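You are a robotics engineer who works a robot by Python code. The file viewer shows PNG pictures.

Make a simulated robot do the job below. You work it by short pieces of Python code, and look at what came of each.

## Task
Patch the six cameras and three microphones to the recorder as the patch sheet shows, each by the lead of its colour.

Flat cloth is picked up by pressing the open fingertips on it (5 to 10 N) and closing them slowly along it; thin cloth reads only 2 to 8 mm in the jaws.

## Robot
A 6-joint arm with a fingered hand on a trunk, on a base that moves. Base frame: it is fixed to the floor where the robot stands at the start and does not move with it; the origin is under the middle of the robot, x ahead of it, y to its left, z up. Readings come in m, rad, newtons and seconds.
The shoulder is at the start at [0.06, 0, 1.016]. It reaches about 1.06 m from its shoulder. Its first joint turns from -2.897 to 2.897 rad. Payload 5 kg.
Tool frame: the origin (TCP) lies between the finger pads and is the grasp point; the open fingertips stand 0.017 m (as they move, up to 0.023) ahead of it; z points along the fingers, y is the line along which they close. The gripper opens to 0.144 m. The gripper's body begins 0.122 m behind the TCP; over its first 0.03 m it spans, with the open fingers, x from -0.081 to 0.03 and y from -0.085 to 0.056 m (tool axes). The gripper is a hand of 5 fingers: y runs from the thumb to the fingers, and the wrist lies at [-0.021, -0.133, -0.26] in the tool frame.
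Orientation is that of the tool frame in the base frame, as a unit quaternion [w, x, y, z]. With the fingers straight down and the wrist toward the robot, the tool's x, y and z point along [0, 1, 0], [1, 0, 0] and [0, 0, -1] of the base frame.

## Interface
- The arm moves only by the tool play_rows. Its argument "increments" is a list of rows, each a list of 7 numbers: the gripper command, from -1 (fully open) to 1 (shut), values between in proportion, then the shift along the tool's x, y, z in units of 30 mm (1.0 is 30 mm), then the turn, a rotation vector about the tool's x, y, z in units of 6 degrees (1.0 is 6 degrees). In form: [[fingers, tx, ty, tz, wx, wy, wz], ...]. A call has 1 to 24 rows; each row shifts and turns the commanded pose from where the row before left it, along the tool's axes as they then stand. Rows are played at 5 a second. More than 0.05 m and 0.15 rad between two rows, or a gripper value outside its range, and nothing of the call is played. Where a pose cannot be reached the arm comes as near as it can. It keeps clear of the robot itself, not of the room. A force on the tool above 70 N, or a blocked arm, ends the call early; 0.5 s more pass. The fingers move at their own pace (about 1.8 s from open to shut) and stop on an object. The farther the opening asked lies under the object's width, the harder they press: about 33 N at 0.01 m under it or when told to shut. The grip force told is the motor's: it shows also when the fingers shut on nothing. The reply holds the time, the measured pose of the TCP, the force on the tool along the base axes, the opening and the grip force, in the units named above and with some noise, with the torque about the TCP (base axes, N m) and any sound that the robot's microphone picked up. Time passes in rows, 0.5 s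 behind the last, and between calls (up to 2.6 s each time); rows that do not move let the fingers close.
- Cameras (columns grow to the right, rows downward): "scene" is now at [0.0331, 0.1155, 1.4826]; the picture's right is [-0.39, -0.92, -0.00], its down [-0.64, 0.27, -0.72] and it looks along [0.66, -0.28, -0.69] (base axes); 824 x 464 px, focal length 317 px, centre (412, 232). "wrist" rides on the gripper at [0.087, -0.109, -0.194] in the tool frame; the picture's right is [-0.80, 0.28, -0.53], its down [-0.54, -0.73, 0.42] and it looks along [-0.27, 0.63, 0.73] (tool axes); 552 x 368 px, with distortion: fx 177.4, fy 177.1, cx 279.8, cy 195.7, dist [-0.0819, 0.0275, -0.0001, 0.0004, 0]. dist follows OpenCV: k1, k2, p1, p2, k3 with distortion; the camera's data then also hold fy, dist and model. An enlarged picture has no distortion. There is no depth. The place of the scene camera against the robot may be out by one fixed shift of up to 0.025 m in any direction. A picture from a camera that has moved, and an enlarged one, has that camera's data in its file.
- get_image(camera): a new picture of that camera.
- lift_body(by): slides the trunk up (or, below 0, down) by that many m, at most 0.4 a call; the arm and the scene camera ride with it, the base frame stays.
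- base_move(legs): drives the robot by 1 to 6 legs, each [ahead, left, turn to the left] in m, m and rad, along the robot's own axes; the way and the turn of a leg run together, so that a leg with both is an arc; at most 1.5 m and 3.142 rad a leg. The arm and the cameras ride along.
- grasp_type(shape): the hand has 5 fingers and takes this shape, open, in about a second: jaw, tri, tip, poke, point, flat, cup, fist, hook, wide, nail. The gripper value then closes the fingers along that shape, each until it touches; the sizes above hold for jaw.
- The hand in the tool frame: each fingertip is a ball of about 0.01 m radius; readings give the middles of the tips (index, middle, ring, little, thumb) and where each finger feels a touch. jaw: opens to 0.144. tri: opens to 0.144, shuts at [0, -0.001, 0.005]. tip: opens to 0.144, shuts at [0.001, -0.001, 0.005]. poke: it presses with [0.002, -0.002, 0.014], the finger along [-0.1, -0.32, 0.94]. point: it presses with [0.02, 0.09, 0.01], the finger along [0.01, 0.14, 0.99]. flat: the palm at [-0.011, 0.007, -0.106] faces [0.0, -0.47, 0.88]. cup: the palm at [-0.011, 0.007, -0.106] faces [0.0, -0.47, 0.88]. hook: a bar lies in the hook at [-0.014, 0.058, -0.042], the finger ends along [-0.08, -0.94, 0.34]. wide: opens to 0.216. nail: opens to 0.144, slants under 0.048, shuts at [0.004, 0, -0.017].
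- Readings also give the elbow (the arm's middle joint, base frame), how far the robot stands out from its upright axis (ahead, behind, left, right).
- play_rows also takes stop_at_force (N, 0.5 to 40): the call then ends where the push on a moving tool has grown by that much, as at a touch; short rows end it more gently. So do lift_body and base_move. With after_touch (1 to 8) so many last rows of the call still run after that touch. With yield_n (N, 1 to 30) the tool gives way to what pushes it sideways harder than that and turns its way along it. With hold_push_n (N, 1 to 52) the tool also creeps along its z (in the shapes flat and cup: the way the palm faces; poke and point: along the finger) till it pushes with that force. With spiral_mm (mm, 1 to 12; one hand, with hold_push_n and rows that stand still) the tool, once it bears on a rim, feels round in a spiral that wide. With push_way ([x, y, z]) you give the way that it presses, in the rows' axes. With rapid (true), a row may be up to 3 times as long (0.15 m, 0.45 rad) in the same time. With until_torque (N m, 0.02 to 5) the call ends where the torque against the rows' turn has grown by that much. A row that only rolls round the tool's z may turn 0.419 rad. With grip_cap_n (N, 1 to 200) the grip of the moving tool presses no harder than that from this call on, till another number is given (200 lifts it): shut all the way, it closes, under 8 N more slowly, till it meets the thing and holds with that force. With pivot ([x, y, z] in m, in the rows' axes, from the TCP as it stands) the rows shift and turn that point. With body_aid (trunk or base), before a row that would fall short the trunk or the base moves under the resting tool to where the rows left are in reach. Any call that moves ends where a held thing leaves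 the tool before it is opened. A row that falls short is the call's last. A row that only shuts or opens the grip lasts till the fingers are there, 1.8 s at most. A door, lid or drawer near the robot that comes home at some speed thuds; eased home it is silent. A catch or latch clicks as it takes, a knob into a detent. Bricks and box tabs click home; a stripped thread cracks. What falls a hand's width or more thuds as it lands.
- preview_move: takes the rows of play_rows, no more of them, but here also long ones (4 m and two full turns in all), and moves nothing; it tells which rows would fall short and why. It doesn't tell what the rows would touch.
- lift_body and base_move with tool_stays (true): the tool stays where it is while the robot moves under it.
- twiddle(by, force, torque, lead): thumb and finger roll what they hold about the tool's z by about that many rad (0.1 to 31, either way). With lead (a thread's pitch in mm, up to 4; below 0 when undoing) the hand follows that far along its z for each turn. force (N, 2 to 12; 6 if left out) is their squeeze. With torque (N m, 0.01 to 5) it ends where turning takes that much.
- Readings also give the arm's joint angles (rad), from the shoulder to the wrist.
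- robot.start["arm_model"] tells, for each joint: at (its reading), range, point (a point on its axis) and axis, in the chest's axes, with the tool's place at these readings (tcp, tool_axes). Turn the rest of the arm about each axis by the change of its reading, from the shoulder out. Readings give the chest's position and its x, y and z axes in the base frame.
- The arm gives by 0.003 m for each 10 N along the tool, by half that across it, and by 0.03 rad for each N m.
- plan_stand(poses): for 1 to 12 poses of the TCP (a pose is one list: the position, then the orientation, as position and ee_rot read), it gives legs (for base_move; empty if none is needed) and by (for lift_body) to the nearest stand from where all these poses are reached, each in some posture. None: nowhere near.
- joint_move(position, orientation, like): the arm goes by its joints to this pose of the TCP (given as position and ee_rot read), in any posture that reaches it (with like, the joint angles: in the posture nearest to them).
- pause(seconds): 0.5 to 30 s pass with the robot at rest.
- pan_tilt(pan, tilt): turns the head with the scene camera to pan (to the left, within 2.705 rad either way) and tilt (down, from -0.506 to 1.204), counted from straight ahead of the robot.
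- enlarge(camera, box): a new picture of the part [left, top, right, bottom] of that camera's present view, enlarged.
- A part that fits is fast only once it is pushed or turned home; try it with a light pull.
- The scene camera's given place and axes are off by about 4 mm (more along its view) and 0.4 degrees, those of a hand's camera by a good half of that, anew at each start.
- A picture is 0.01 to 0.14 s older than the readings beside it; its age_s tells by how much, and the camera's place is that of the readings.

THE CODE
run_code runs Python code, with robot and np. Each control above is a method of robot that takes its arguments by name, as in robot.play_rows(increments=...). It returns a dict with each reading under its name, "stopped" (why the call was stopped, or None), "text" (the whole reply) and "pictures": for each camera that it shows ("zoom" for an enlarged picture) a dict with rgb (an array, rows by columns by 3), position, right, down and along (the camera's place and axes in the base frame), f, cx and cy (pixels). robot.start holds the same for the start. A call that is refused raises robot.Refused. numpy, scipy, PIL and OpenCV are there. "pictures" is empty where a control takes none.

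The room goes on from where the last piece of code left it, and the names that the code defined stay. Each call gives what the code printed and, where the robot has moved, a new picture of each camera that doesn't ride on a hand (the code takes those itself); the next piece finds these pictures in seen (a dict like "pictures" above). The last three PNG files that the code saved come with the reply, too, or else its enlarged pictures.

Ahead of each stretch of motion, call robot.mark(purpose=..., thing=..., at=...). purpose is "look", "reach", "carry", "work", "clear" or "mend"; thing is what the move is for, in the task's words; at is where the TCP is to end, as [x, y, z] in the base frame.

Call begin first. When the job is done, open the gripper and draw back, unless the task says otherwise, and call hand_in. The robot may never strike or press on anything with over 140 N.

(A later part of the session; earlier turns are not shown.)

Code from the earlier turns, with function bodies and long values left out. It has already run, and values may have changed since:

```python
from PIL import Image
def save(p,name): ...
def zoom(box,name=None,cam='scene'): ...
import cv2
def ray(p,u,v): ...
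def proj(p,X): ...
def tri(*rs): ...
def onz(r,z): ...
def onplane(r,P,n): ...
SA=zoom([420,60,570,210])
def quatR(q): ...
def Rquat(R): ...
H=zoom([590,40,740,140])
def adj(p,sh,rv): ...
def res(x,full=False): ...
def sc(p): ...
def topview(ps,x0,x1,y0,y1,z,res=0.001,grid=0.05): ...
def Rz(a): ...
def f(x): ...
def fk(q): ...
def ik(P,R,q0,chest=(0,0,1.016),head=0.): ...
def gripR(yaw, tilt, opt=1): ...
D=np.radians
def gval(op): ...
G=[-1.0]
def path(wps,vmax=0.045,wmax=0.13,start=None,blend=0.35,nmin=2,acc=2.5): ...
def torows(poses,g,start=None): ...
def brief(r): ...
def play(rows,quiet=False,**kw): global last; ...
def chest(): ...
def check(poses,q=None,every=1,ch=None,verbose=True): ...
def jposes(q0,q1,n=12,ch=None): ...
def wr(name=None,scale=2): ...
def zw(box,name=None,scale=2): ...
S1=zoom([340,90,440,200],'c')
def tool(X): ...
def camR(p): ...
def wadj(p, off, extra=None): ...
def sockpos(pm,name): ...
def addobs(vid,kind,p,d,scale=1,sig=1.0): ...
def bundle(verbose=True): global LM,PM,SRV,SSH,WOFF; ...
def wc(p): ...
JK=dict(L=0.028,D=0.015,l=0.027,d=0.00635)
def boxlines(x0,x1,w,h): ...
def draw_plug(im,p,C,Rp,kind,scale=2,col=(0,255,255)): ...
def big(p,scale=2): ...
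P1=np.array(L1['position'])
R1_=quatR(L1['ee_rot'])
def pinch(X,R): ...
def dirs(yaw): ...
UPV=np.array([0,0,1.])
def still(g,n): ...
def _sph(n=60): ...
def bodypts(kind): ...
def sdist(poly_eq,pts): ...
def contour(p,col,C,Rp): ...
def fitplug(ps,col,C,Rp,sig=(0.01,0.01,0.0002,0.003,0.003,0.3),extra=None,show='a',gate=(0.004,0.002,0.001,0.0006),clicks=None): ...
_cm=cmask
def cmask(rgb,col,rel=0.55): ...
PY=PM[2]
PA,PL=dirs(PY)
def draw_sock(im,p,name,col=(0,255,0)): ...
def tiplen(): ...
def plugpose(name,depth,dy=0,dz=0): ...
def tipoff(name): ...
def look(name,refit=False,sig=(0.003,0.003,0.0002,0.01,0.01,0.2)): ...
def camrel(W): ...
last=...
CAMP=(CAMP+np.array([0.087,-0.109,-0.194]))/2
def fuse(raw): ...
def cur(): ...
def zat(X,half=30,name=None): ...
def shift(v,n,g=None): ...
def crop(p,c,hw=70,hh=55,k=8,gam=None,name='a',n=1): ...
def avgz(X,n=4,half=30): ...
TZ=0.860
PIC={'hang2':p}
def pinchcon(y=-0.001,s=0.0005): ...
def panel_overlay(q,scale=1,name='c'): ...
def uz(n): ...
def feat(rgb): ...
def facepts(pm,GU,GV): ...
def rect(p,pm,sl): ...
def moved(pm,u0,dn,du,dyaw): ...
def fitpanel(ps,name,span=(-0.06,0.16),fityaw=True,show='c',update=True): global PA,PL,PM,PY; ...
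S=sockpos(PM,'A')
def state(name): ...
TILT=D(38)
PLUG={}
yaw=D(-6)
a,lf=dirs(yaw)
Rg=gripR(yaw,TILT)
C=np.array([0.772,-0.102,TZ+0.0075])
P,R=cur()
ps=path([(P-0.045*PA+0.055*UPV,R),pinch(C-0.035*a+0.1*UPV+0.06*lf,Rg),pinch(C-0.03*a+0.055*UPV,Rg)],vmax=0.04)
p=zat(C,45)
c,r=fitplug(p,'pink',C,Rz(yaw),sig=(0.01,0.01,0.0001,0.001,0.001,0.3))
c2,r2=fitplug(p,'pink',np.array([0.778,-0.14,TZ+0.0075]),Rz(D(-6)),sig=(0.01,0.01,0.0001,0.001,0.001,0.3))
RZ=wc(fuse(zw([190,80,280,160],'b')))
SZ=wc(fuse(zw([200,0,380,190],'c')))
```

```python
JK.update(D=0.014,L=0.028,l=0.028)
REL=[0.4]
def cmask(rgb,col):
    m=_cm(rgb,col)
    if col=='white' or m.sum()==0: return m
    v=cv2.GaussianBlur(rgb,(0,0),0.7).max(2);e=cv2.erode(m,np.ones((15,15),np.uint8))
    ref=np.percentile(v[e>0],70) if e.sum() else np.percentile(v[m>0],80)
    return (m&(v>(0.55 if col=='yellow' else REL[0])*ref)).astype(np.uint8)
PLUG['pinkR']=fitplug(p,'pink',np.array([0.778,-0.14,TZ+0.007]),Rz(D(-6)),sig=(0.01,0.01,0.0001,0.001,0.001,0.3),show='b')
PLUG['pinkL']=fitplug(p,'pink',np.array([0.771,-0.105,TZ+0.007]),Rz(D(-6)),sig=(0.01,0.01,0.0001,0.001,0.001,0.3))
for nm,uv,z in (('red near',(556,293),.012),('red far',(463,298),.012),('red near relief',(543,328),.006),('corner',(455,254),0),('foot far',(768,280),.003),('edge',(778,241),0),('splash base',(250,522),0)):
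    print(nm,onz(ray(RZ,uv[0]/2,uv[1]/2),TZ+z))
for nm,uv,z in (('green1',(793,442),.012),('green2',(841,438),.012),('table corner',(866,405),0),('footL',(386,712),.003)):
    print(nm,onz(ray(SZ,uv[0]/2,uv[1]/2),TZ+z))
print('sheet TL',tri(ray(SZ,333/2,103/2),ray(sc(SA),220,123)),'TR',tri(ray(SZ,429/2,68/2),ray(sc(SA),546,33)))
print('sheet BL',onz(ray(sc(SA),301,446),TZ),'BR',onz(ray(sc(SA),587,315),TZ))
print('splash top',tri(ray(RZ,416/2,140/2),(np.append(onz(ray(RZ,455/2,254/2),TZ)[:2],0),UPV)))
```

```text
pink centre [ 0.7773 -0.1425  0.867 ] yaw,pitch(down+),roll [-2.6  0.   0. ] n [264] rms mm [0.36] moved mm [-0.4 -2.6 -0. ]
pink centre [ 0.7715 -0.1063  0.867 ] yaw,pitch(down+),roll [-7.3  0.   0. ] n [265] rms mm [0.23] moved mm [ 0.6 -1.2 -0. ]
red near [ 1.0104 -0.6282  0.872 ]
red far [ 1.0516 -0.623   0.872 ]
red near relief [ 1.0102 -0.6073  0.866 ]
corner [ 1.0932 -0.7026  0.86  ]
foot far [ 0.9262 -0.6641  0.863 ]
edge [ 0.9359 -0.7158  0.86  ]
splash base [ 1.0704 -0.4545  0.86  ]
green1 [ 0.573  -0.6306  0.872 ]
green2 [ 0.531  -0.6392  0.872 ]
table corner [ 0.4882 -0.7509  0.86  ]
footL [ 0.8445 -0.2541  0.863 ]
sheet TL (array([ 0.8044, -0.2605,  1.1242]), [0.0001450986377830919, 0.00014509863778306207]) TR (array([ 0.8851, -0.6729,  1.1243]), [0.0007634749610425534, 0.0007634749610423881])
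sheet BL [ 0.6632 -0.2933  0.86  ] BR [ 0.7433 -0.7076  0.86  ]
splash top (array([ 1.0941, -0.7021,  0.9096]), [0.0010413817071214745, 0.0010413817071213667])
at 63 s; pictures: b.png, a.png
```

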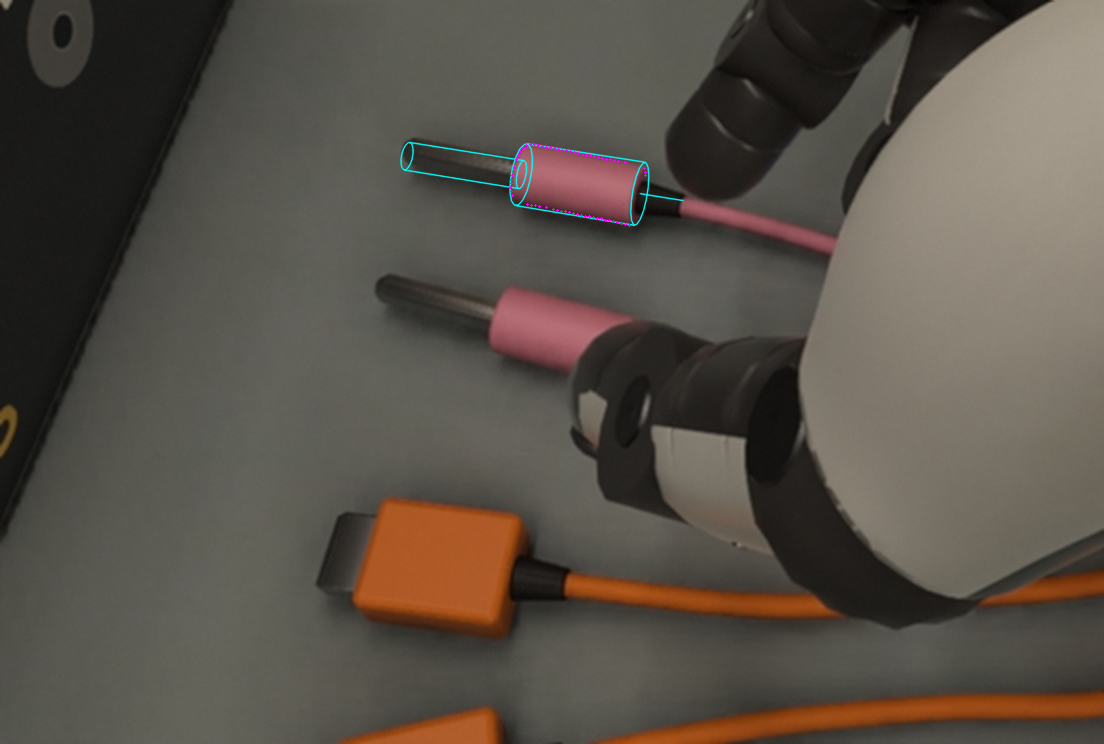

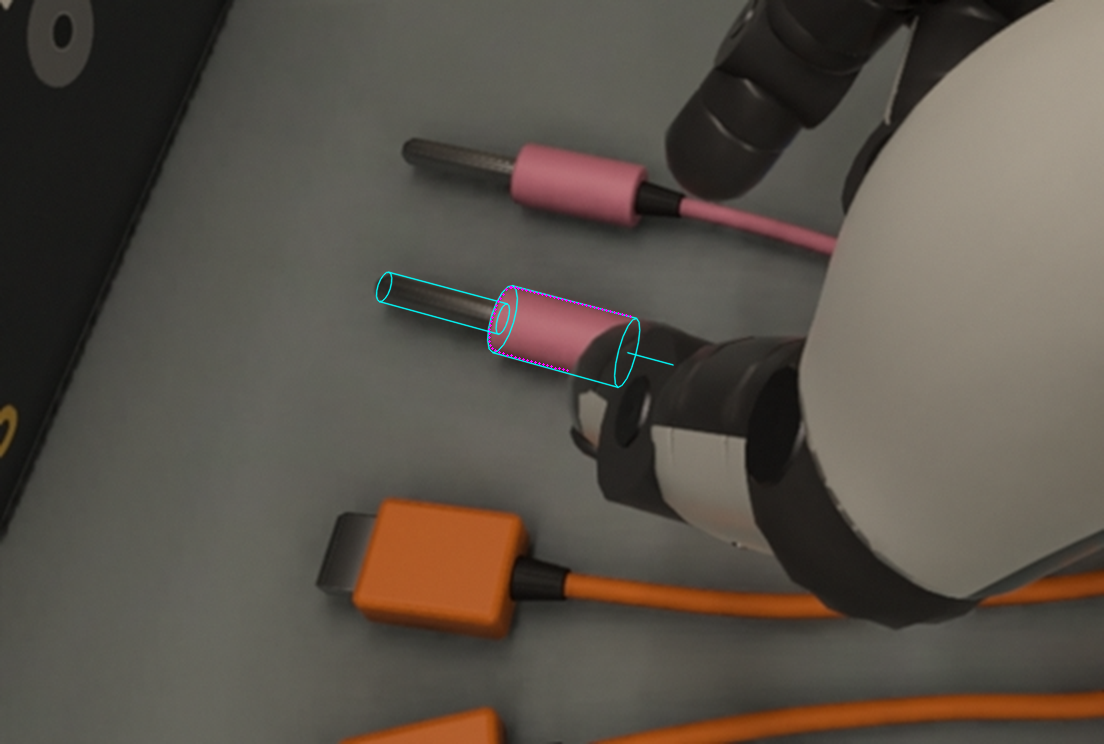

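```python
REL[0]=0.55
c,r=PLUG['pinkL']=fitplug(p,'pink',np.array([0.771,-0.105,TZ+0.007]),Rz(D(-6)),sig=(0.01,0.01,0.0001,0.001,0.001,0.3),show=None)
last=robot.grasp_type(shape='nail')
PN=np.array([0.003,-0.001,-0.017])
yaw=np.arctan2(r[1,0],r[0,0]);a,lf=dirs(yaw);Rg=gripR(yaw,D(30))
Xg=np.r_[c[:2],TZ+0.015]-0.002*a
r_=play(still(gval(0.026),1))
ps=path([(Xg+0.008*UPV-Rg@PN,Rg)],vmax=0.02)
r_=play(torows(ps,G[0]))
p=zat(c,40,'a')
```

```text
pink centre [ 0.7715 -0.1063  0.867 ] yaw,pitch(down+),roll [-7.2  0.   0. ] n [247] rms mm [0.33] moved mm [ 0.6 -1.2 -0. ]
t 66.8 | position [0.7356, -0.0987, 0.9242] | ee_rot [0.017, 0.944, -0.05, 0.327] | ft_force [0.5, 0.5, -0.3] | ft_torque [0.0, 0.01, -0.02] | opening 0.025 | finger_force 0.1 | joint angles [-0.103, 0.367, 0.0, 1.85, -1.442, 0.986, 2.553]
   > mean force: [0.01, -0.03, -0.01]
   > joints allow a turn about the tool's z of: [2.269, -1.047]
   tips [0.0033, 0.0216, -0.0164] [0.003, -0.024, -0.0175] stopped: None
t 68.5 | position [0.7767, -0.1063, 0.8685] | ee_rot [0.015, 0.964, -0.062, 0.258] | ft_force [-0.2, 0.9, -0.7] | ft_torque [0.01, 0.06, 0.01] | opening 0.0253 | finger_force 0.0 | joint angles [-0.073, 0.586, 0.0, 1.599, -1.302, 1.051, 2.316]
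   > joints allow a turn about the tool's z of: [2.269, -1.222]
   tips [0.0029, 0.0226, -0.0162] [0.003, -0.024, -0.0175] stopped: None
at 68 s; pictures: scene, a.png
```

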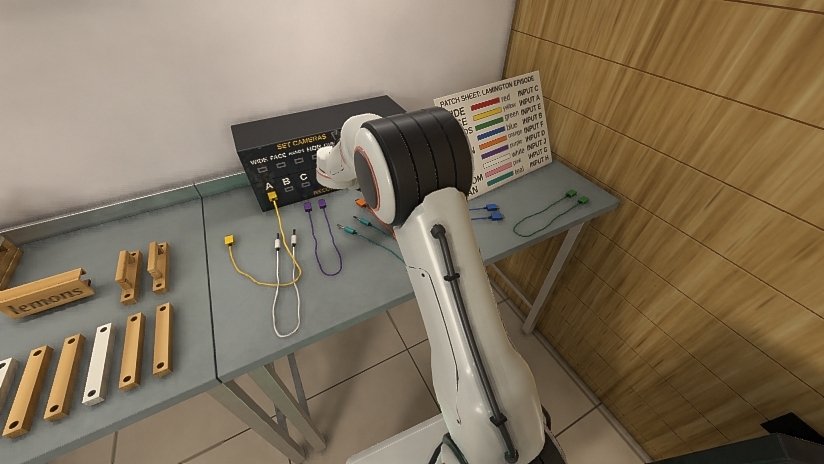

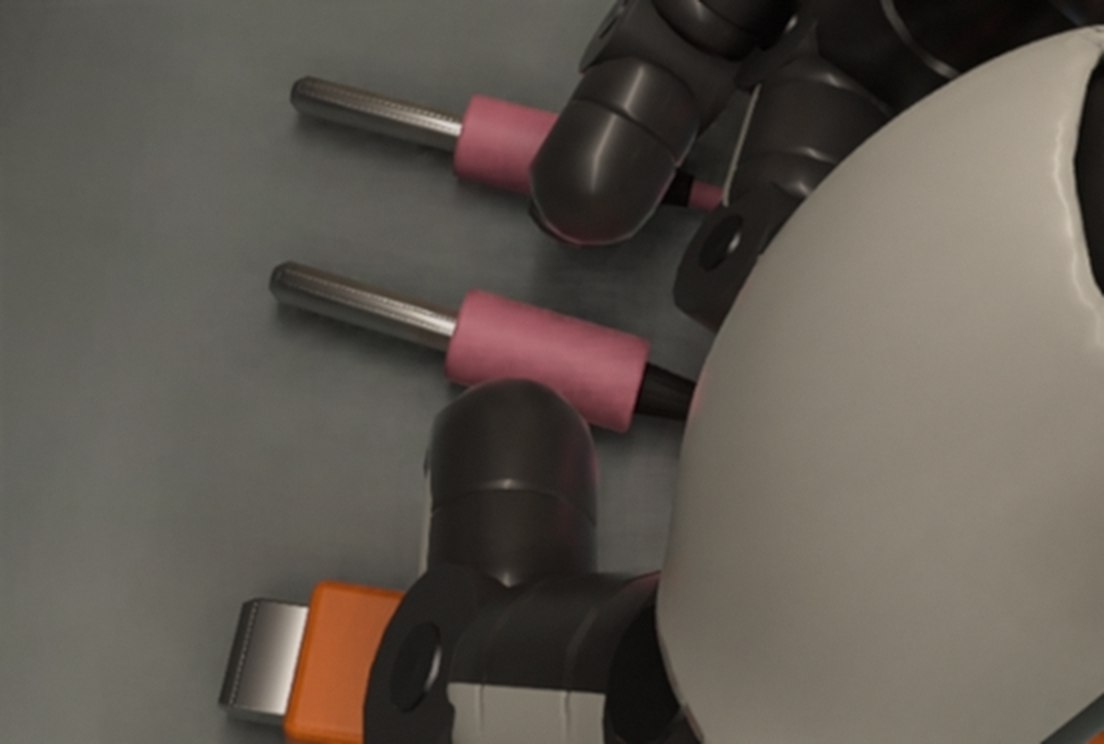

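```python
r_=play(shift(-UPV*0.014,10),stop_at_force=3)
P,R=cur();print('tips',np.array(last['fingertips'])[[0,4]]@R.T+P)
for t in last.get('touch',[]):
    if not isinstance(t,str) and t is not None: print('touch',R@np.array(t)+P)
print(last.get('touch'))
p=zat(c,40,'a')
```

```text
t 70.0 | position [0.7752, -0.108, 0.8658] | ee_rot [0.016, 0.964, -0.062, 0.258] | ft_force [0.1, 0.6, 0.3] | ft_torque [-0.03, -0.02, 0.01] | opening 0.0266 | finger_force 0.0 | joint angles [-0.073, 0.59, 0.0, 1.602, -1.307, 1.047, 2.325]
   > touch: [[-0.0022, 0.034, -0.0109], -, -, -, -]
   > joints allow a turn about the tool's z of: [2.269, -1.222]
   > stopped in row 5: the force on the tool changed by as much as was asked; the commanded pose now lies on the row's line, as far along as the tool got
   tips [0.0029, 0.0233, -0.0166] [0.003, -0.0248, -0.0172] stopped: stopped in row 5: the force on the tool changed by as much as was asked; the commanded pose now lies on the row's line, as far along as the tool got
tips [[ 0.7665 -0.1304  0.8816]
 [ 0.7724 -0.0827  0.8822]]
touch [ 0.7636 -0.1408  0.8741]
[[-0.0022, 0.034, -0.0109], None, None, None, None]
at 70 s; pictures: scene, a.png
```

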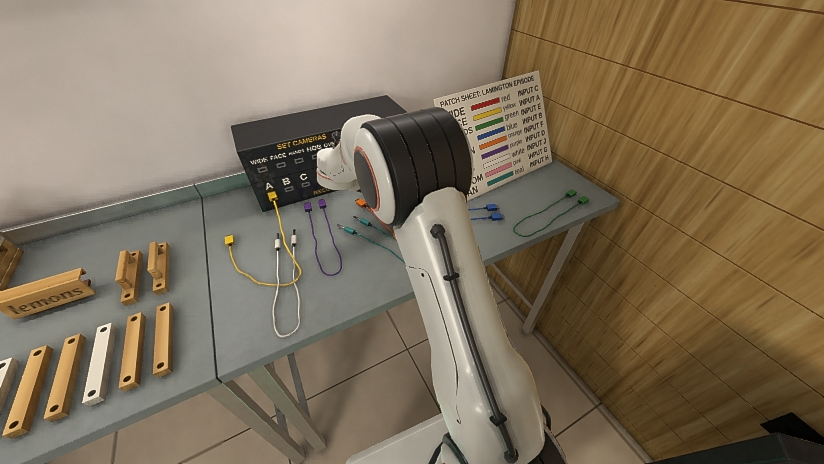

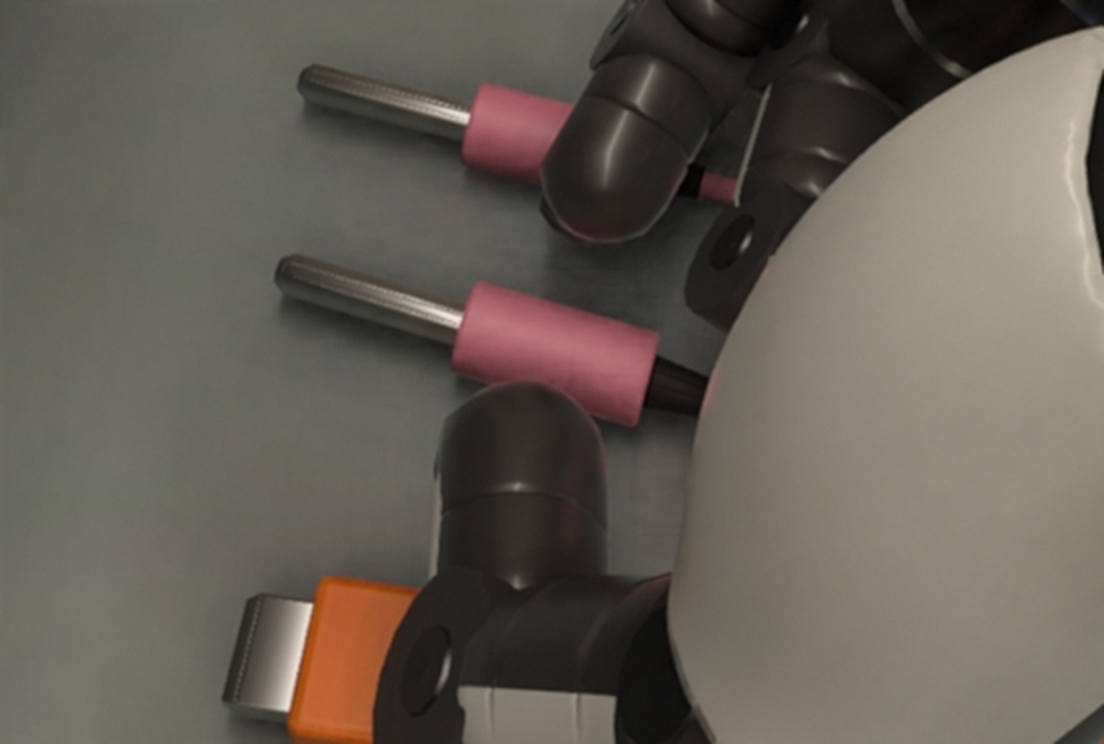

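```python
def touches():
    P,R=cur();print('   tips',(np.array(last['fingertips'])[[0,4]]@R.T+P).round(4).tolist(),'touch',[(i,(R@np.array(t)+P).round(4).tolist()) for i,t in enumerate(last.get('touch') or []) if t is not None])
r_=play(shift(lf*0.0065+a*0.002+UPV*0.001,1)+shift(-UPV*0.012,8),stop_at_force=4);touches()
p=zat(c,40,'a')
```

```text
t 71.7 | position [0.7804, -0.1006, 0.866] | ee_rot [0.014, 0.964, -0.061, 0.259] | ft_force [-0.1, 0.1, 1.8] | ft_torque [-0.03, 0.04, 0.02] | opening 0.0269 | finger_force 0.0 | joint angles [-0.082, 0.6, 0.0, 1.587, -1.3, 1.056, 2.32]
   > touch: [-, -, -, -, [-0.0031, -0.0324, -0.0098]]
   > joints allow a turn about the tool's z of: [2.094, -1.222]
   > stopped in row 5: the force on the tool changed by as much as was asked; the commanded pose now lies on the row's line, as far along as the tool got
   tips [0.0026, 0.0235, -0.0165] [0.003, -0.0239, -0.0182] stopped: stopped in row 5: the force on the tool changed by as much as was asked; the commanded pose now lies on the row's line, as far along as the tool got
   tips [[0.7715, -0.1232, 0.8815], [0.7769, -0.0762, 0.8834]] touch [(4, [0.7769, -0.0675, 0.8731])]
at 72 s; pictures: scene, a.png
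```

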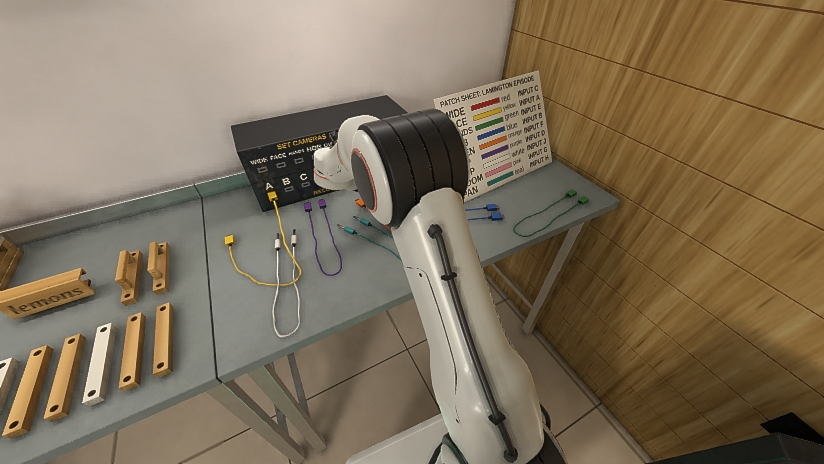

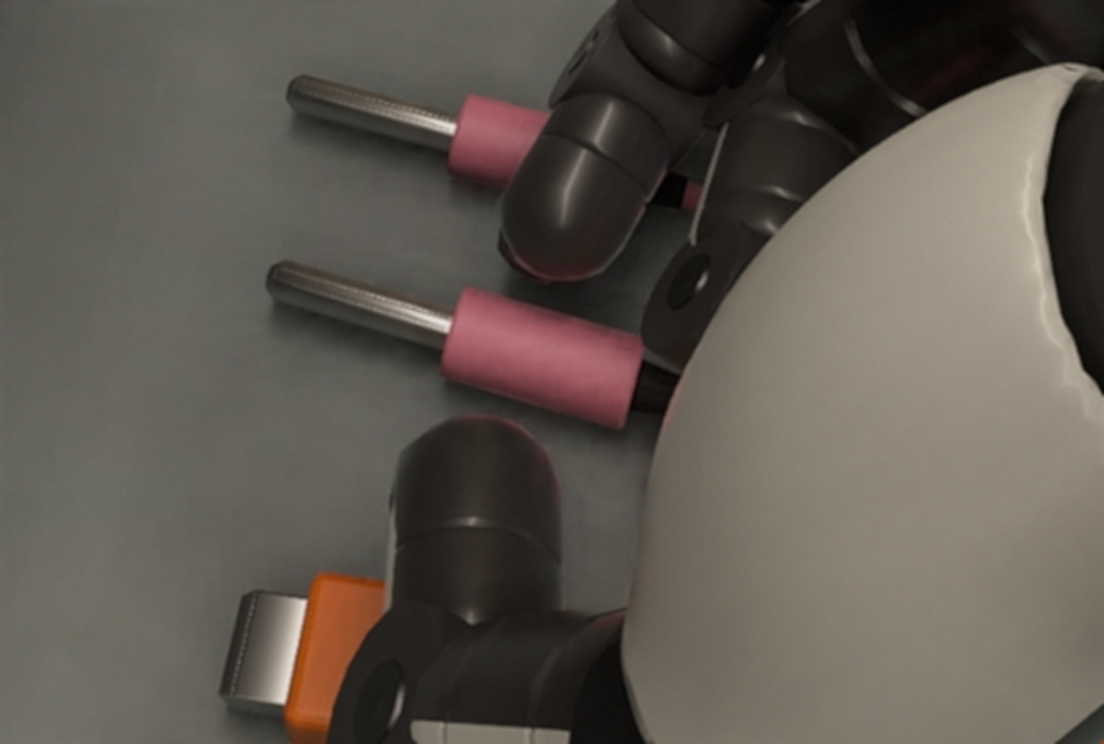

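```python
r_=play(shift(-lf*0.0055-a*0.003+UPV*0.002,2,gval(0.017)),quiet=True);touches()
r_=play(shift(-UPV*0.014,9),stop_at_force=4);touches()
p=zat(c,40,'a')
```

```text
tips [[0.7687, -0.1161, 0.8858], [0.7702, -0.0926, 0.8879]] touch []
t 73.9 | position [0.7764, -0.1064, 0.8632] | ee_rot [0.015, 0.964, -0.061, 0.258] | ft_force [-0.8, 0.8, 1.5] | ft_torque [-0.06, 0.04, -0.04] | opening 0.0161 | finger_force 0.1 | joint angles [-0.075, 0.59, 0.0, 1.604, -1.309, 1.047, 2.328]
   > touch: [[-0.0021, 0.0348, -0.0112], -, -, -, -]
   > joints allow a turn about the tool's z of: [2.269, -1.222]
   > stopped in row 5: the force on the tool changed by as much as was asked; the commanded pose now lies on the row's line, as far along as the tool got
   tips [0.0044, 0.0187, -0.0154] [0.0029, -0.02, -0.0179] stopped: stopped in row 5: the force on the tool changed by as much as was asked; the commanded pose now lies on the row's line, as far along as the tool got
   tips [[0.7702, -0.1245, 0.8787], [0.7725, -0.0858, 0.8802]] touch [(0, [0.7647, -0.14, 0.8718])]
at 74 s; pictures: scene, a.png
```

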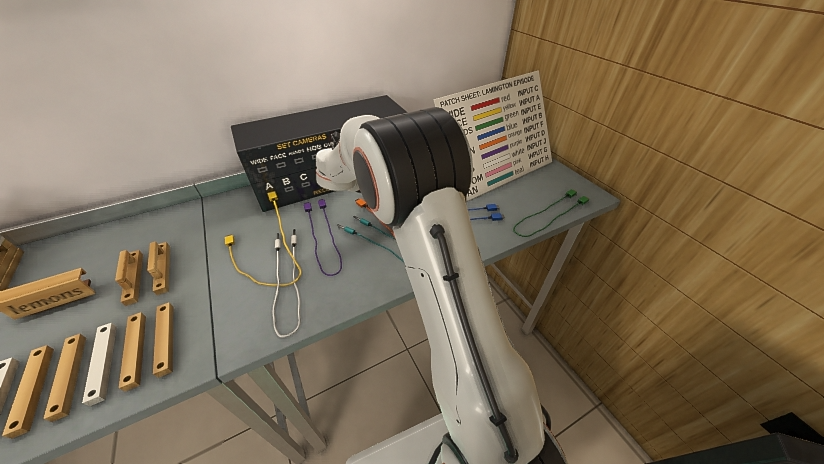

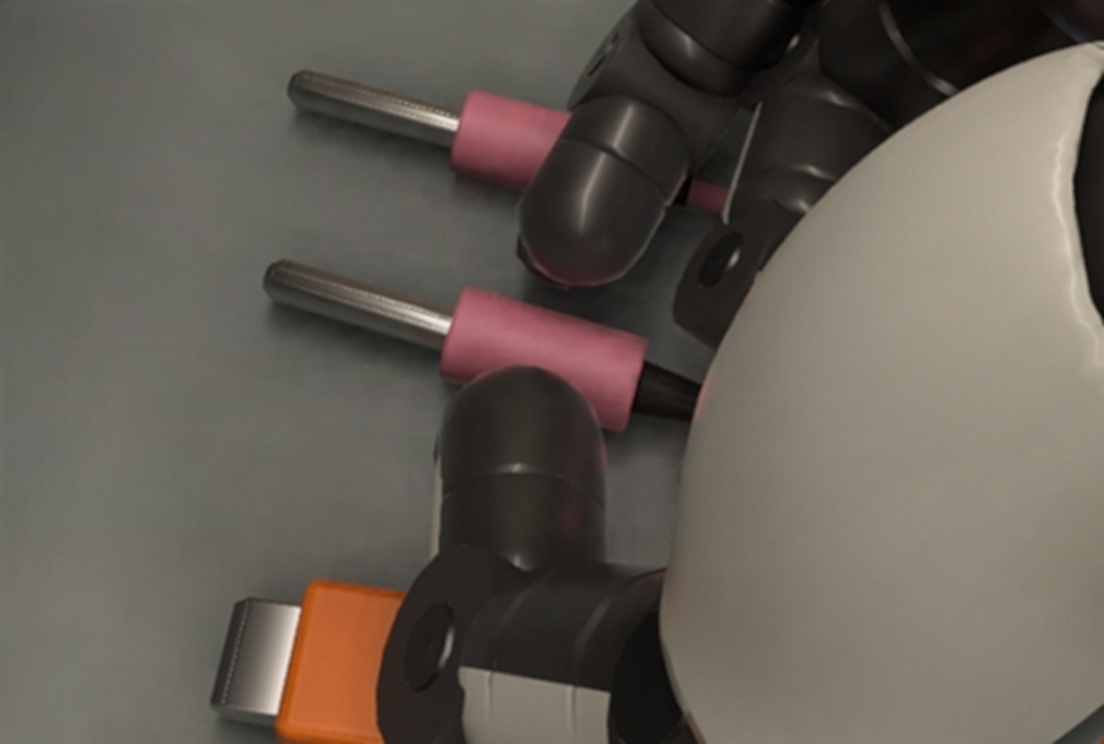

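```python
robot.mark(purpose='mend',thing='pink lead, left plug: change of grip shape',at=list(map(float,c+[0,0,0.012])))
Rg=gripR(yaw,TILT)
ps=path([pinch(c-0.005*a+0.04*UPV,Rg)],vmax=0.025);r_=play(torows(ps,G[0]),quiet=True)
last=robot.grasp_type(shape='tip')
r_=play(still(gval(0.021),1),quiet=True)
HT=0.0139
Xg=np.r_[c[:2],TZ+HT]-0.002*a+0.001*lf
robot.mark(purpose='reach',thing='pink lead, left plug',at=list(map(float,pinch(Xg,Rg)[0])))
ps=path([pinch(Xg+0.006*UPV,Rg)],vmax=0.015);r_=play(torows(ps,G[0]));touches()
r_=play(shift(-UPV*0.012,8),stop_at_force=3);touches()
p=zat(c,35,'a')
```

```text
t 80.6 | position [0.7658, -0.1049, 0.8839] | ee_rot [0.021, 0.944, -0.058, 0.325] | ft_force [0.0, 0.8, -0.6] | ft_torque [0.02, 0.0, 0.0] | opening 0.0202 | finger_force 0.1 | joint angles [-0.091, 0.504, 0.0, 1.754, -1.473, 0.972, 2.609]
   > joints allow a turn about the tool's z of: [2.269, -1.047]
   tips [0.0016, 0.02, 0.006] [0.0, -0.0216, 0.0036] stopped: None
   tips [[0.7683, -0.1254, 0.8802], [0.7707, -0.0837, 0.881]] touch []
t 82.5 | position [0.7664, -0.1041, 0.8777] | ee_rot [0.02, 0.944, -0.058, 0.325] | ft_force [0.7, -0.5, 1.4] | ft_torque [0.04, -0.01, -0.03] | opening 0.0223 | finger_force 0.0 | joint angles [-0.091, 0.515, 0.0, 1.756, -1.48, 0.967, 2.628]
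   > touch: [-, -, -, -, [-0.0082, -0.0237, 0.0158]]
   > joints allow a turn about the tool's z of: [2.269, -1.047]
   > stopped in row 7: the force on the tool changed by as much as was asked; the commanded pose now lies on the row's line, as far along as the tool got
   tips [0.0016, 0.02, 0.006] [0.0007, -0.0222, 0.0035] stopped: stopped in row 7: the force on the tool changed by as much as was asked; the commanded pose now lies on the row's line, as far along as the tool got
   tips [[0.7689, -0.1246, 0.874], [0.7718, -0.0824, 0.8754]] touch [(4, [0.7725, -0.081, 0.8602])]
at 83 s; pictures: scene, a.png
```

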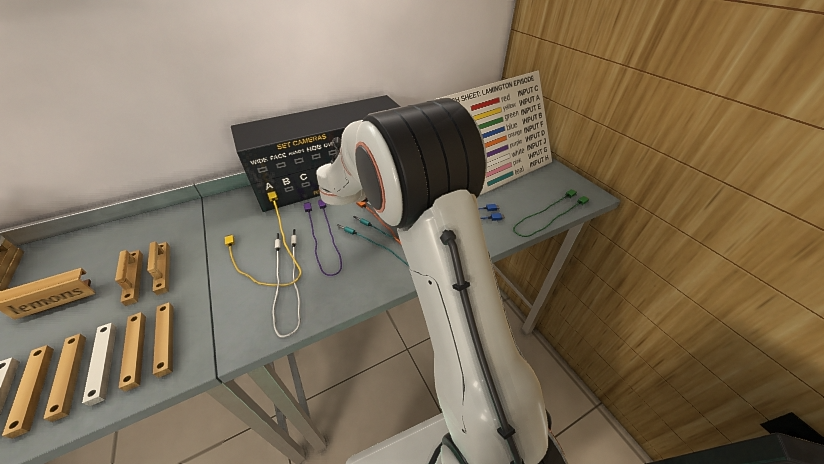

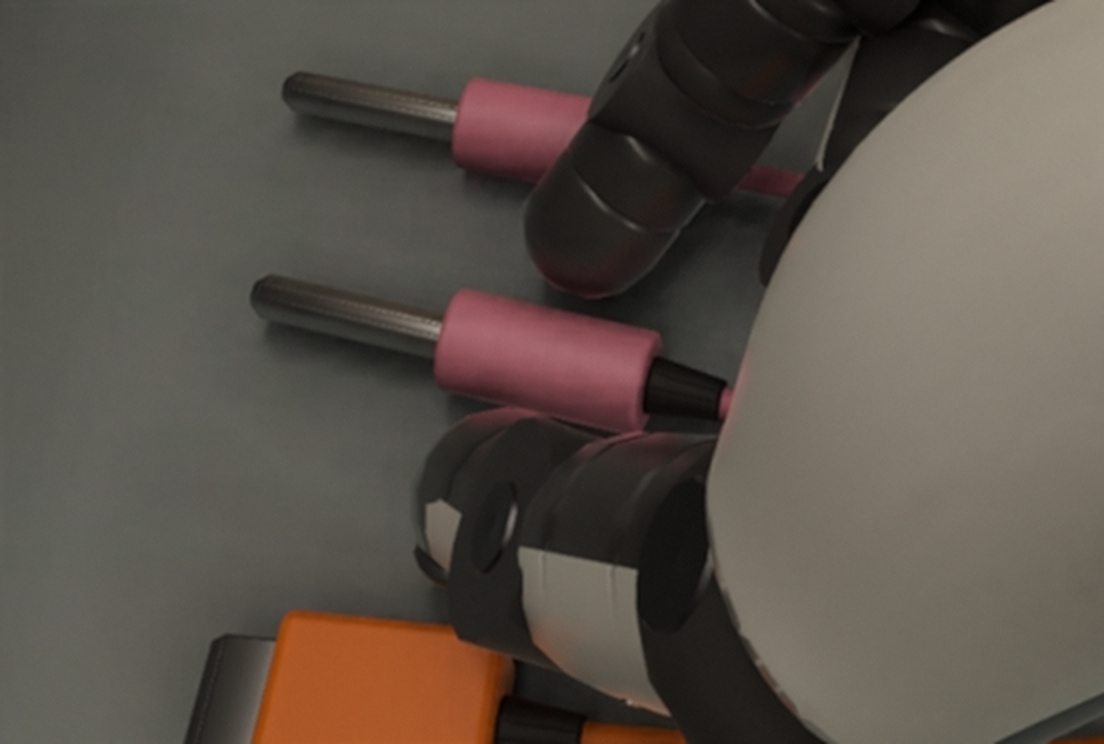

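```python
COL='pink'
r_=play(still(1,2),grip_cap_n=5);touches()
p0=zat(c,35,'a')
robot.mark(purpose='carry',thing='pink lead, left plug',at=[0.76,-0.1,0.9])
r_=play(shift(UPV*0.02,4));touches()
p=zat(c+0.02*UPV,35,'b')
```

```text
t 84.7 | position [0.7661, -0.103, 0.8771] | ee_rot [0.02, 0.944, -0.058, 0.325] | ft_force [-0.7, -0.9, 1.6] | ft_torque [-0.01, -0.01, 0.0] | opening 0.0076 | finger_force 2.5 | joint angles [-0.093, 0.515, 0.0, 1.756, -1.482, 0.969, 2.63]
   > mean force: [-0.04, 0.08, 1.7]
   > touch: [[-0.0014, 0.006, 0.0094], -, -, -, [-0.0049, -0.0091, 0.0111]]
   > joints allow a turn about the tool's z of: [2.269, -1.047]
   tips [0.0017, 0.0117, 0.0054] [0.0002, -0.0144, 0.0039] stopped: None
   tips [[0.7693, -0.1152, 0.8739], [0.7704, -0.089, 0.8741]] touch [(0, [0.77, -0.1095, 0.8688]), (4, [0.7702, -0.0943, 0.8653])]
t 85.8 | position [0.7653, -0.1037, 0.8881] | ee_rot [0.021, 0.944, -0.058, 0.325] | ft_force [-0.8, 0.2, -0.3] | ft_torque [0.0, -0.05, 0.01] | opening 0.0001 | finger_force 3.3 | joint angles [-0.093, 0.497, 0.0, 1.756, -1.468, 0.977, 2.602]
   > joints allow a turn about the tool's z of: [2.269, -1.047]
   > stopped in row 4: the held thing left the tool; the commanded pose is now the measured one
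   tips [0.0016, 0.0087, 0.0062] [-0.0001, -0.011, 0.0038] stopped: stopped in row 4: the held thing left the tool; the commanded pose is now the measured one
   tips [[0.7693, -0.113, 0.8842], [0.7689, -0.0931, 0.885]] touch []
at 86 s; pictures: scene, a.png, b.png
```

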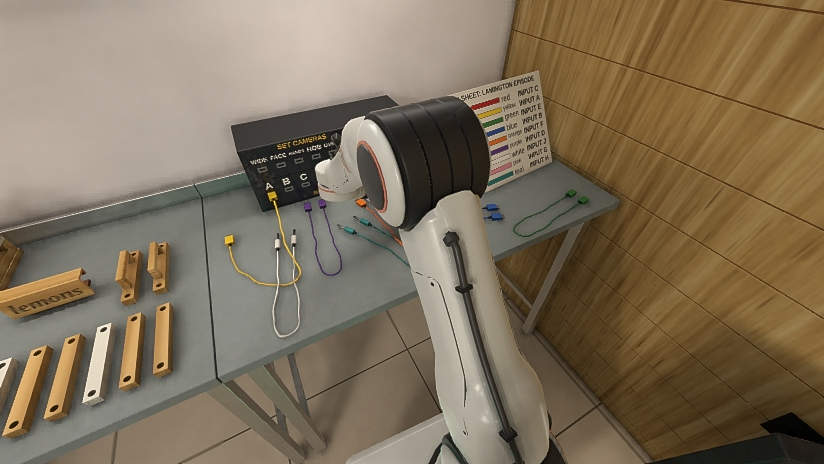

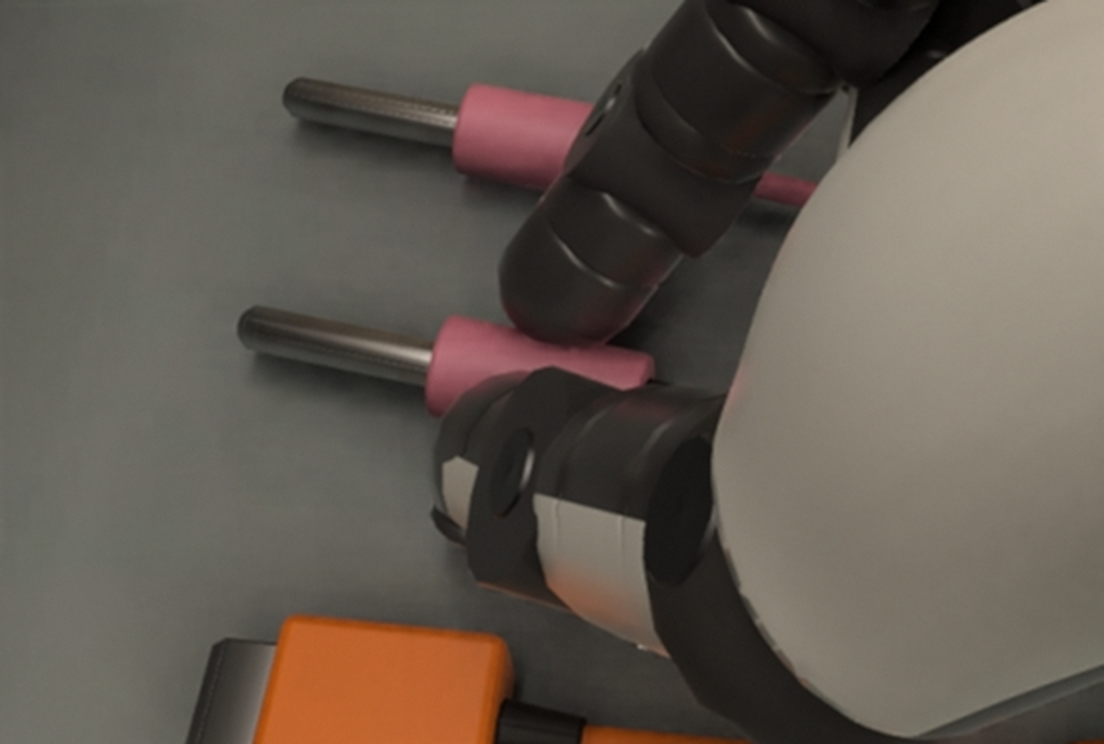

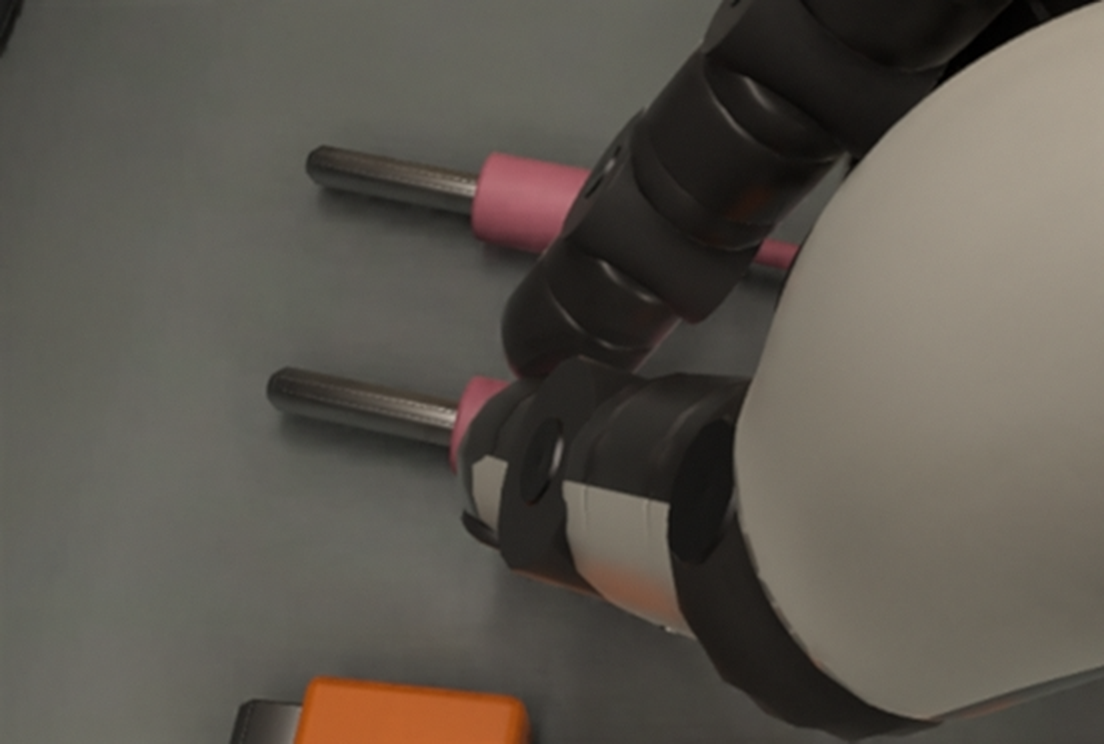

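```python
P,R=cur();tt=np.array(last['fingertips'][4]);q=avgz(P+R@tt,4,half=22)
im,o=crop(q,proj(q,P+R@tt),135,92,4,name=None)
def px(X): u=(proj(q,P+R@X)-o)*4;return int(u[0]),int(u[1])
cv2.circle(im,px(tt),int(4*0.0105*q['f']/((P+R@tt-q['position'])@q['along'])),(255,0,0),1);cv2.circle(im,px(tt),3,(255,0,0),-1)
for dx in(-0.0088,-0.0044,0,0.0044,0.0088): cv2.circle(im,px(tt+[dx,-0.0025,0.0125]),4,(0,255,0),-1);cv2.putText(im,'%.0f'%(dx*1000),px(tt+[dx,-0.0025,0.0125]),0,0.6,(0,255,0),1)
Image.fromarray(im).save('a.png')
Image.fromarray(np.clip(big(S1,1)[300:420,290:510].astype(float)*2,0,255).astype(np.uint8)).resize((1100,600),Image.BICUBIC).save('b.png')
Image.fromarray(np.clip(big(H,1)[270:430,100:320].astype(float)*2,0,255).astype(np.uint8)).resize((1100,800),Image.BICUBIC).save('c.png')
```

```text
at 86 s; pictures: a.png, b.png, c.png
```

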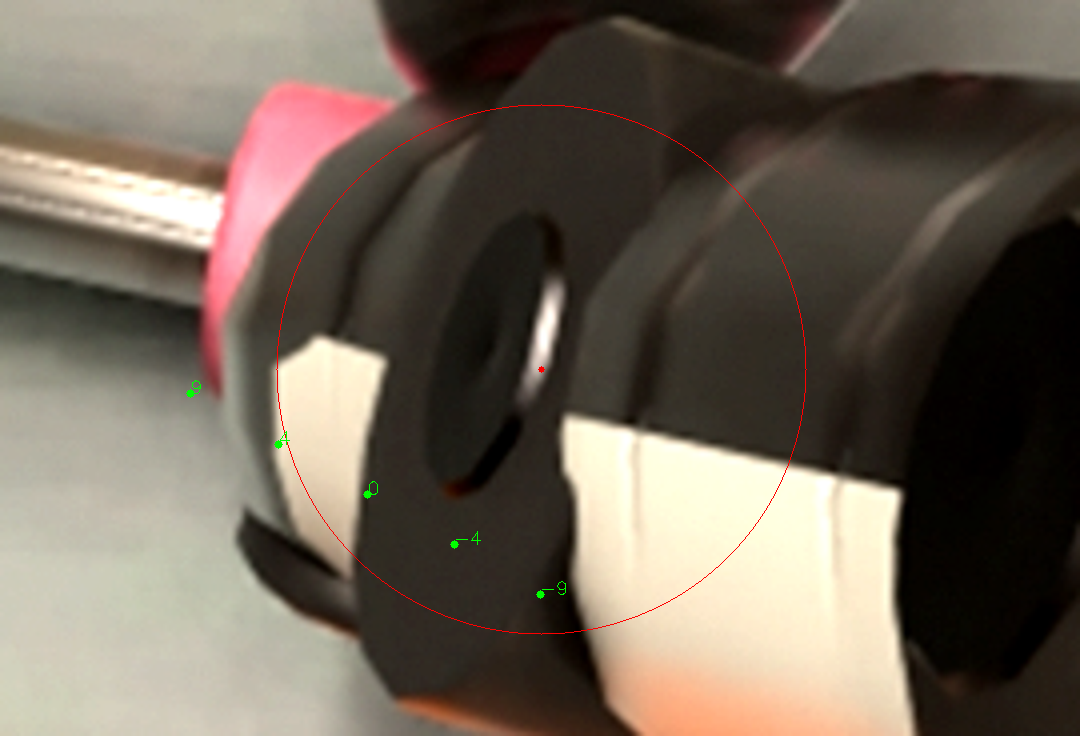

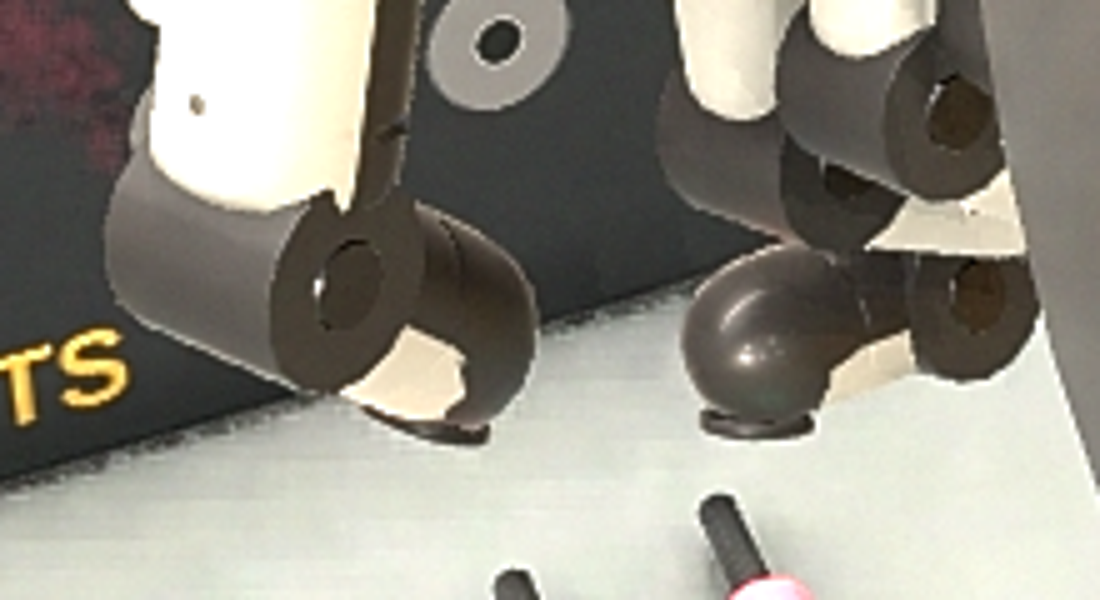

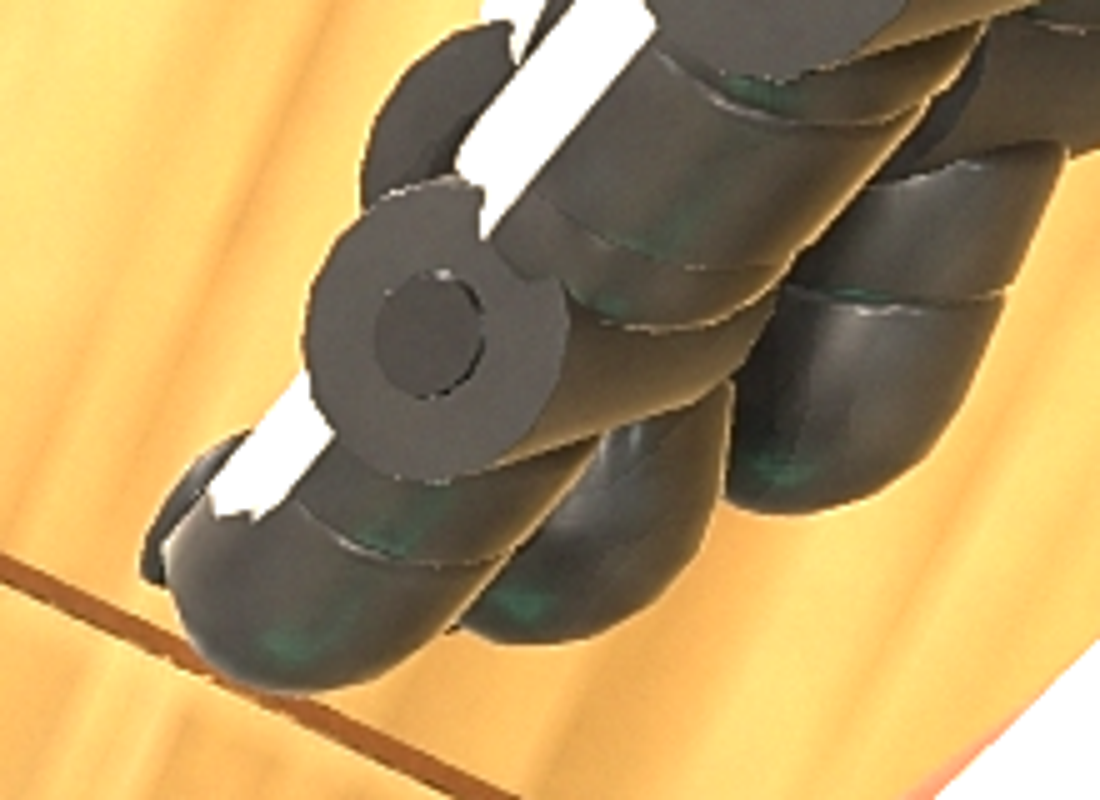

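```python
q=sc(zoom([290,90,420,215],'a'));P,R=cur()
im=big(q,1)
for X,col in ((P+R@CAMP,(255,0,0)),(P,(0,255,0)),(P+R@np.array([-0.021,-0.133,-0.26]),(0,0,255))):
    u=proj(q,X);cv2.circle(im,(int(u[0]),int(u[1])),4,col,-1)
Image.fromarray(im).save('a.png');print(q['f'],np.linalg.norm(P+R@CAMP-q['position']))
im=big(sc(S1),1);print(proj(sc(S1),P1+R1_@CAMP))
for nm,X,yw in (('pinkL',[0.77,-0.103,TZ+0.012],D(-6)),('G',sockpos(PM,'G')-0.04*PA,PY),('J',sockpos(PM,'J')-0.04*PA,PY),('PAN',sockpos(PM,'PAN')-0.02*PA,PY),('WIDE',sockpos(PM,'WIDE')-0.02*PA,PY)):
    Pq,Rq=pinch(X,gripR(yw,0));qq,e,pts=ik(Pq,Rq,last['joint angles'],chest()[0]);print(nm,qq.round(2),round(e,4),pts[3].round(2),pts[5].round(2))
```

```text
1177.3 0.7904600285906117
[204.2532 -33.3778]
pinkL [-0.04  0.87  0.    0.98 -1.17  1.72  1.33] 0.0 [0.36 0.01 1.21] [0.76 0.03 1.14]
G [-0.05  1.11  0.    0.45 -1.25  1.9   0.93] 0.0 [0.4  0.02 1.14] [0.8  0.04 1.18]
J [ 0.08  1.24  0.    0.21 -1.25  1.91  0.76] 0.0023 [ 0.41 -0.02  1.09] [ 0.81 -0.06  1.18]
PAN [ 0.07  1.15  0.    0.21 -1.26  1.93  0.71] 0.0307 [ 0.4  -0.02  1.12] [ 0.79 -0.05  1.25]
WIDE [-0.44  1.16  0.    0.21 -1.49  2.29  0.92] 0.059 [0.37 0.15 1.12] [0.73 0.31 1.25]
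at 86 s; pictures: a.png
```

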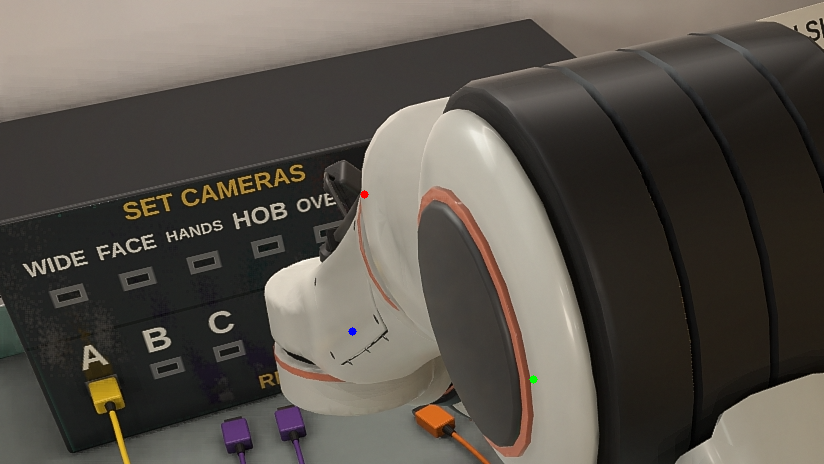

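```python
c,r=fitplug(p,'pink',c+0.004*lf,Rz(D(-4)),sig=(0.01,0.01,0.0001,0.001,0.001,0.3),show='b',clicks=[(0,[0.042,0,0],(270,388))])
yaw=np.arctan2(r[1,0],r[0,0]);a,lf=dirs(yaw)
Rg=gripR(yaw,D(5));Xg=np.r_[c[:2],TZ+0.012]-0.004*a
robot.mark(purpose='mend',thing='pink lead, left plug: upright grip',at=list(map(float,pinch(Xg,Rg)[0])))
P,R=cur()
ps=path([pinch(Xg+0.012*UPV,gripR(yaw,D(20))),pinch(Xg+0.007*UPV,Rg)],vmax=0.015,wmax=0.1);check(ps,every=3)
r_=play(torows(ps,gval(0.021)));touches()
r_=play(shift(-UPV*0.012,8),stop_at_force=3);touches()
p=zat(c,35,'a')
```

```text
pink centre [ 0.7735 -0.1049  0.867 ] yaw,pitch(down+),roll [-4.5 -0.   0. ] n [105] rms mm [0.77] moved mm [ 1.8 -2.5  0. ]
0 [ 0.766 -0.103  0.888] [-0.09  0.5   0.    1.73 -1.42  0.99  2.52] e0.0000 dj0.08 elb [0.27 0.02 1.31] wr [0.61 0.05 1.09]
3 [ 0.767 -0.105  0.888] [-0.06  0.58  0.    1.51 -1.18  1.17  1.99] e0.0000 dj0.18 elb [0.29 0.02 1.29] wr [0.66 0.04 1.12]
6 [ 0.768 -0.105  0.885] [-0.04  0.74  0.    1.2  -1.13  1.5   1.54] e0.0000 dj0.13 elb [0.33 0.01 1.25] wr [0.73 0.03 1.14]
7 [ 0.768 -0.105  0.884] [-0.04  0.77  0.    1.14 -1.14  1.55  1.48] e0.0000 dj0.06 elb [0.34 0.01 1.24] wr [0.73 0.03 1.14]
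t 87.9 | position [0.7675, -0.1064, 0.8842] | ee_rot [0.001, 0.998, -0.041, 0.044] | ft_force [0.6, -0.3, 0.0] | ft_torque [0.03, -0.01, 0.01] | opening 0.0215 | finger_force 0.0 | joint angles [-0.045, 0.768, 0.0, 1.145, -1.134, 1.552, 1.482]
   > joints allow a turn about the tool's z of: [0.524, -1.222]
   tips [0.0003, 0.0196, 0.0058] [0.0007, -0.0216, 0.0044] stopped: None
   tips [[0.7667, -0.126, 0.8784], [0.7704, -0.085, 0.8799]] touch []
t 89.8 | position [0.7689, -0.1065, 0.8788] | ee_rot [0.002, 0.998, -0.041, 0.045] | ft_force [-0.5, -0.3, -0.4] | ft_torque [0.01, 0.0, -0.02] | opening 0.0231 | finger_force 0.0 | joint angles [-0.045, 0.773, 0.0, 1.154, -1.131, 1.536, 1.497]
   > touch: [[0.0055, 0.0251, 0.0158], -, -, -, -]
   > joints allow a turn about the tool's z of: [0.524, -1.222]
   > stopped in row 7: the force on the tool changed by as much as was asked; the commanded pose now lies on the row's line, as far along as the tool got
   tips [0.0008, 0.0206, 0.0049] [0.0007, -0.0216, 0.0044] stopped: stopped in row 7: the force on the tool changed by as much as was asked; the commanded pose now lies on the row's line, as far along as the tool got
   tips [[0.7684, -0.1271, 0.874], [0.7718, -0.0851, 0.8745]] touch [(0, [0.7737, -0.1321, 0.8636])]
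at 90 s; pictures: scene, b.png, a.png
```

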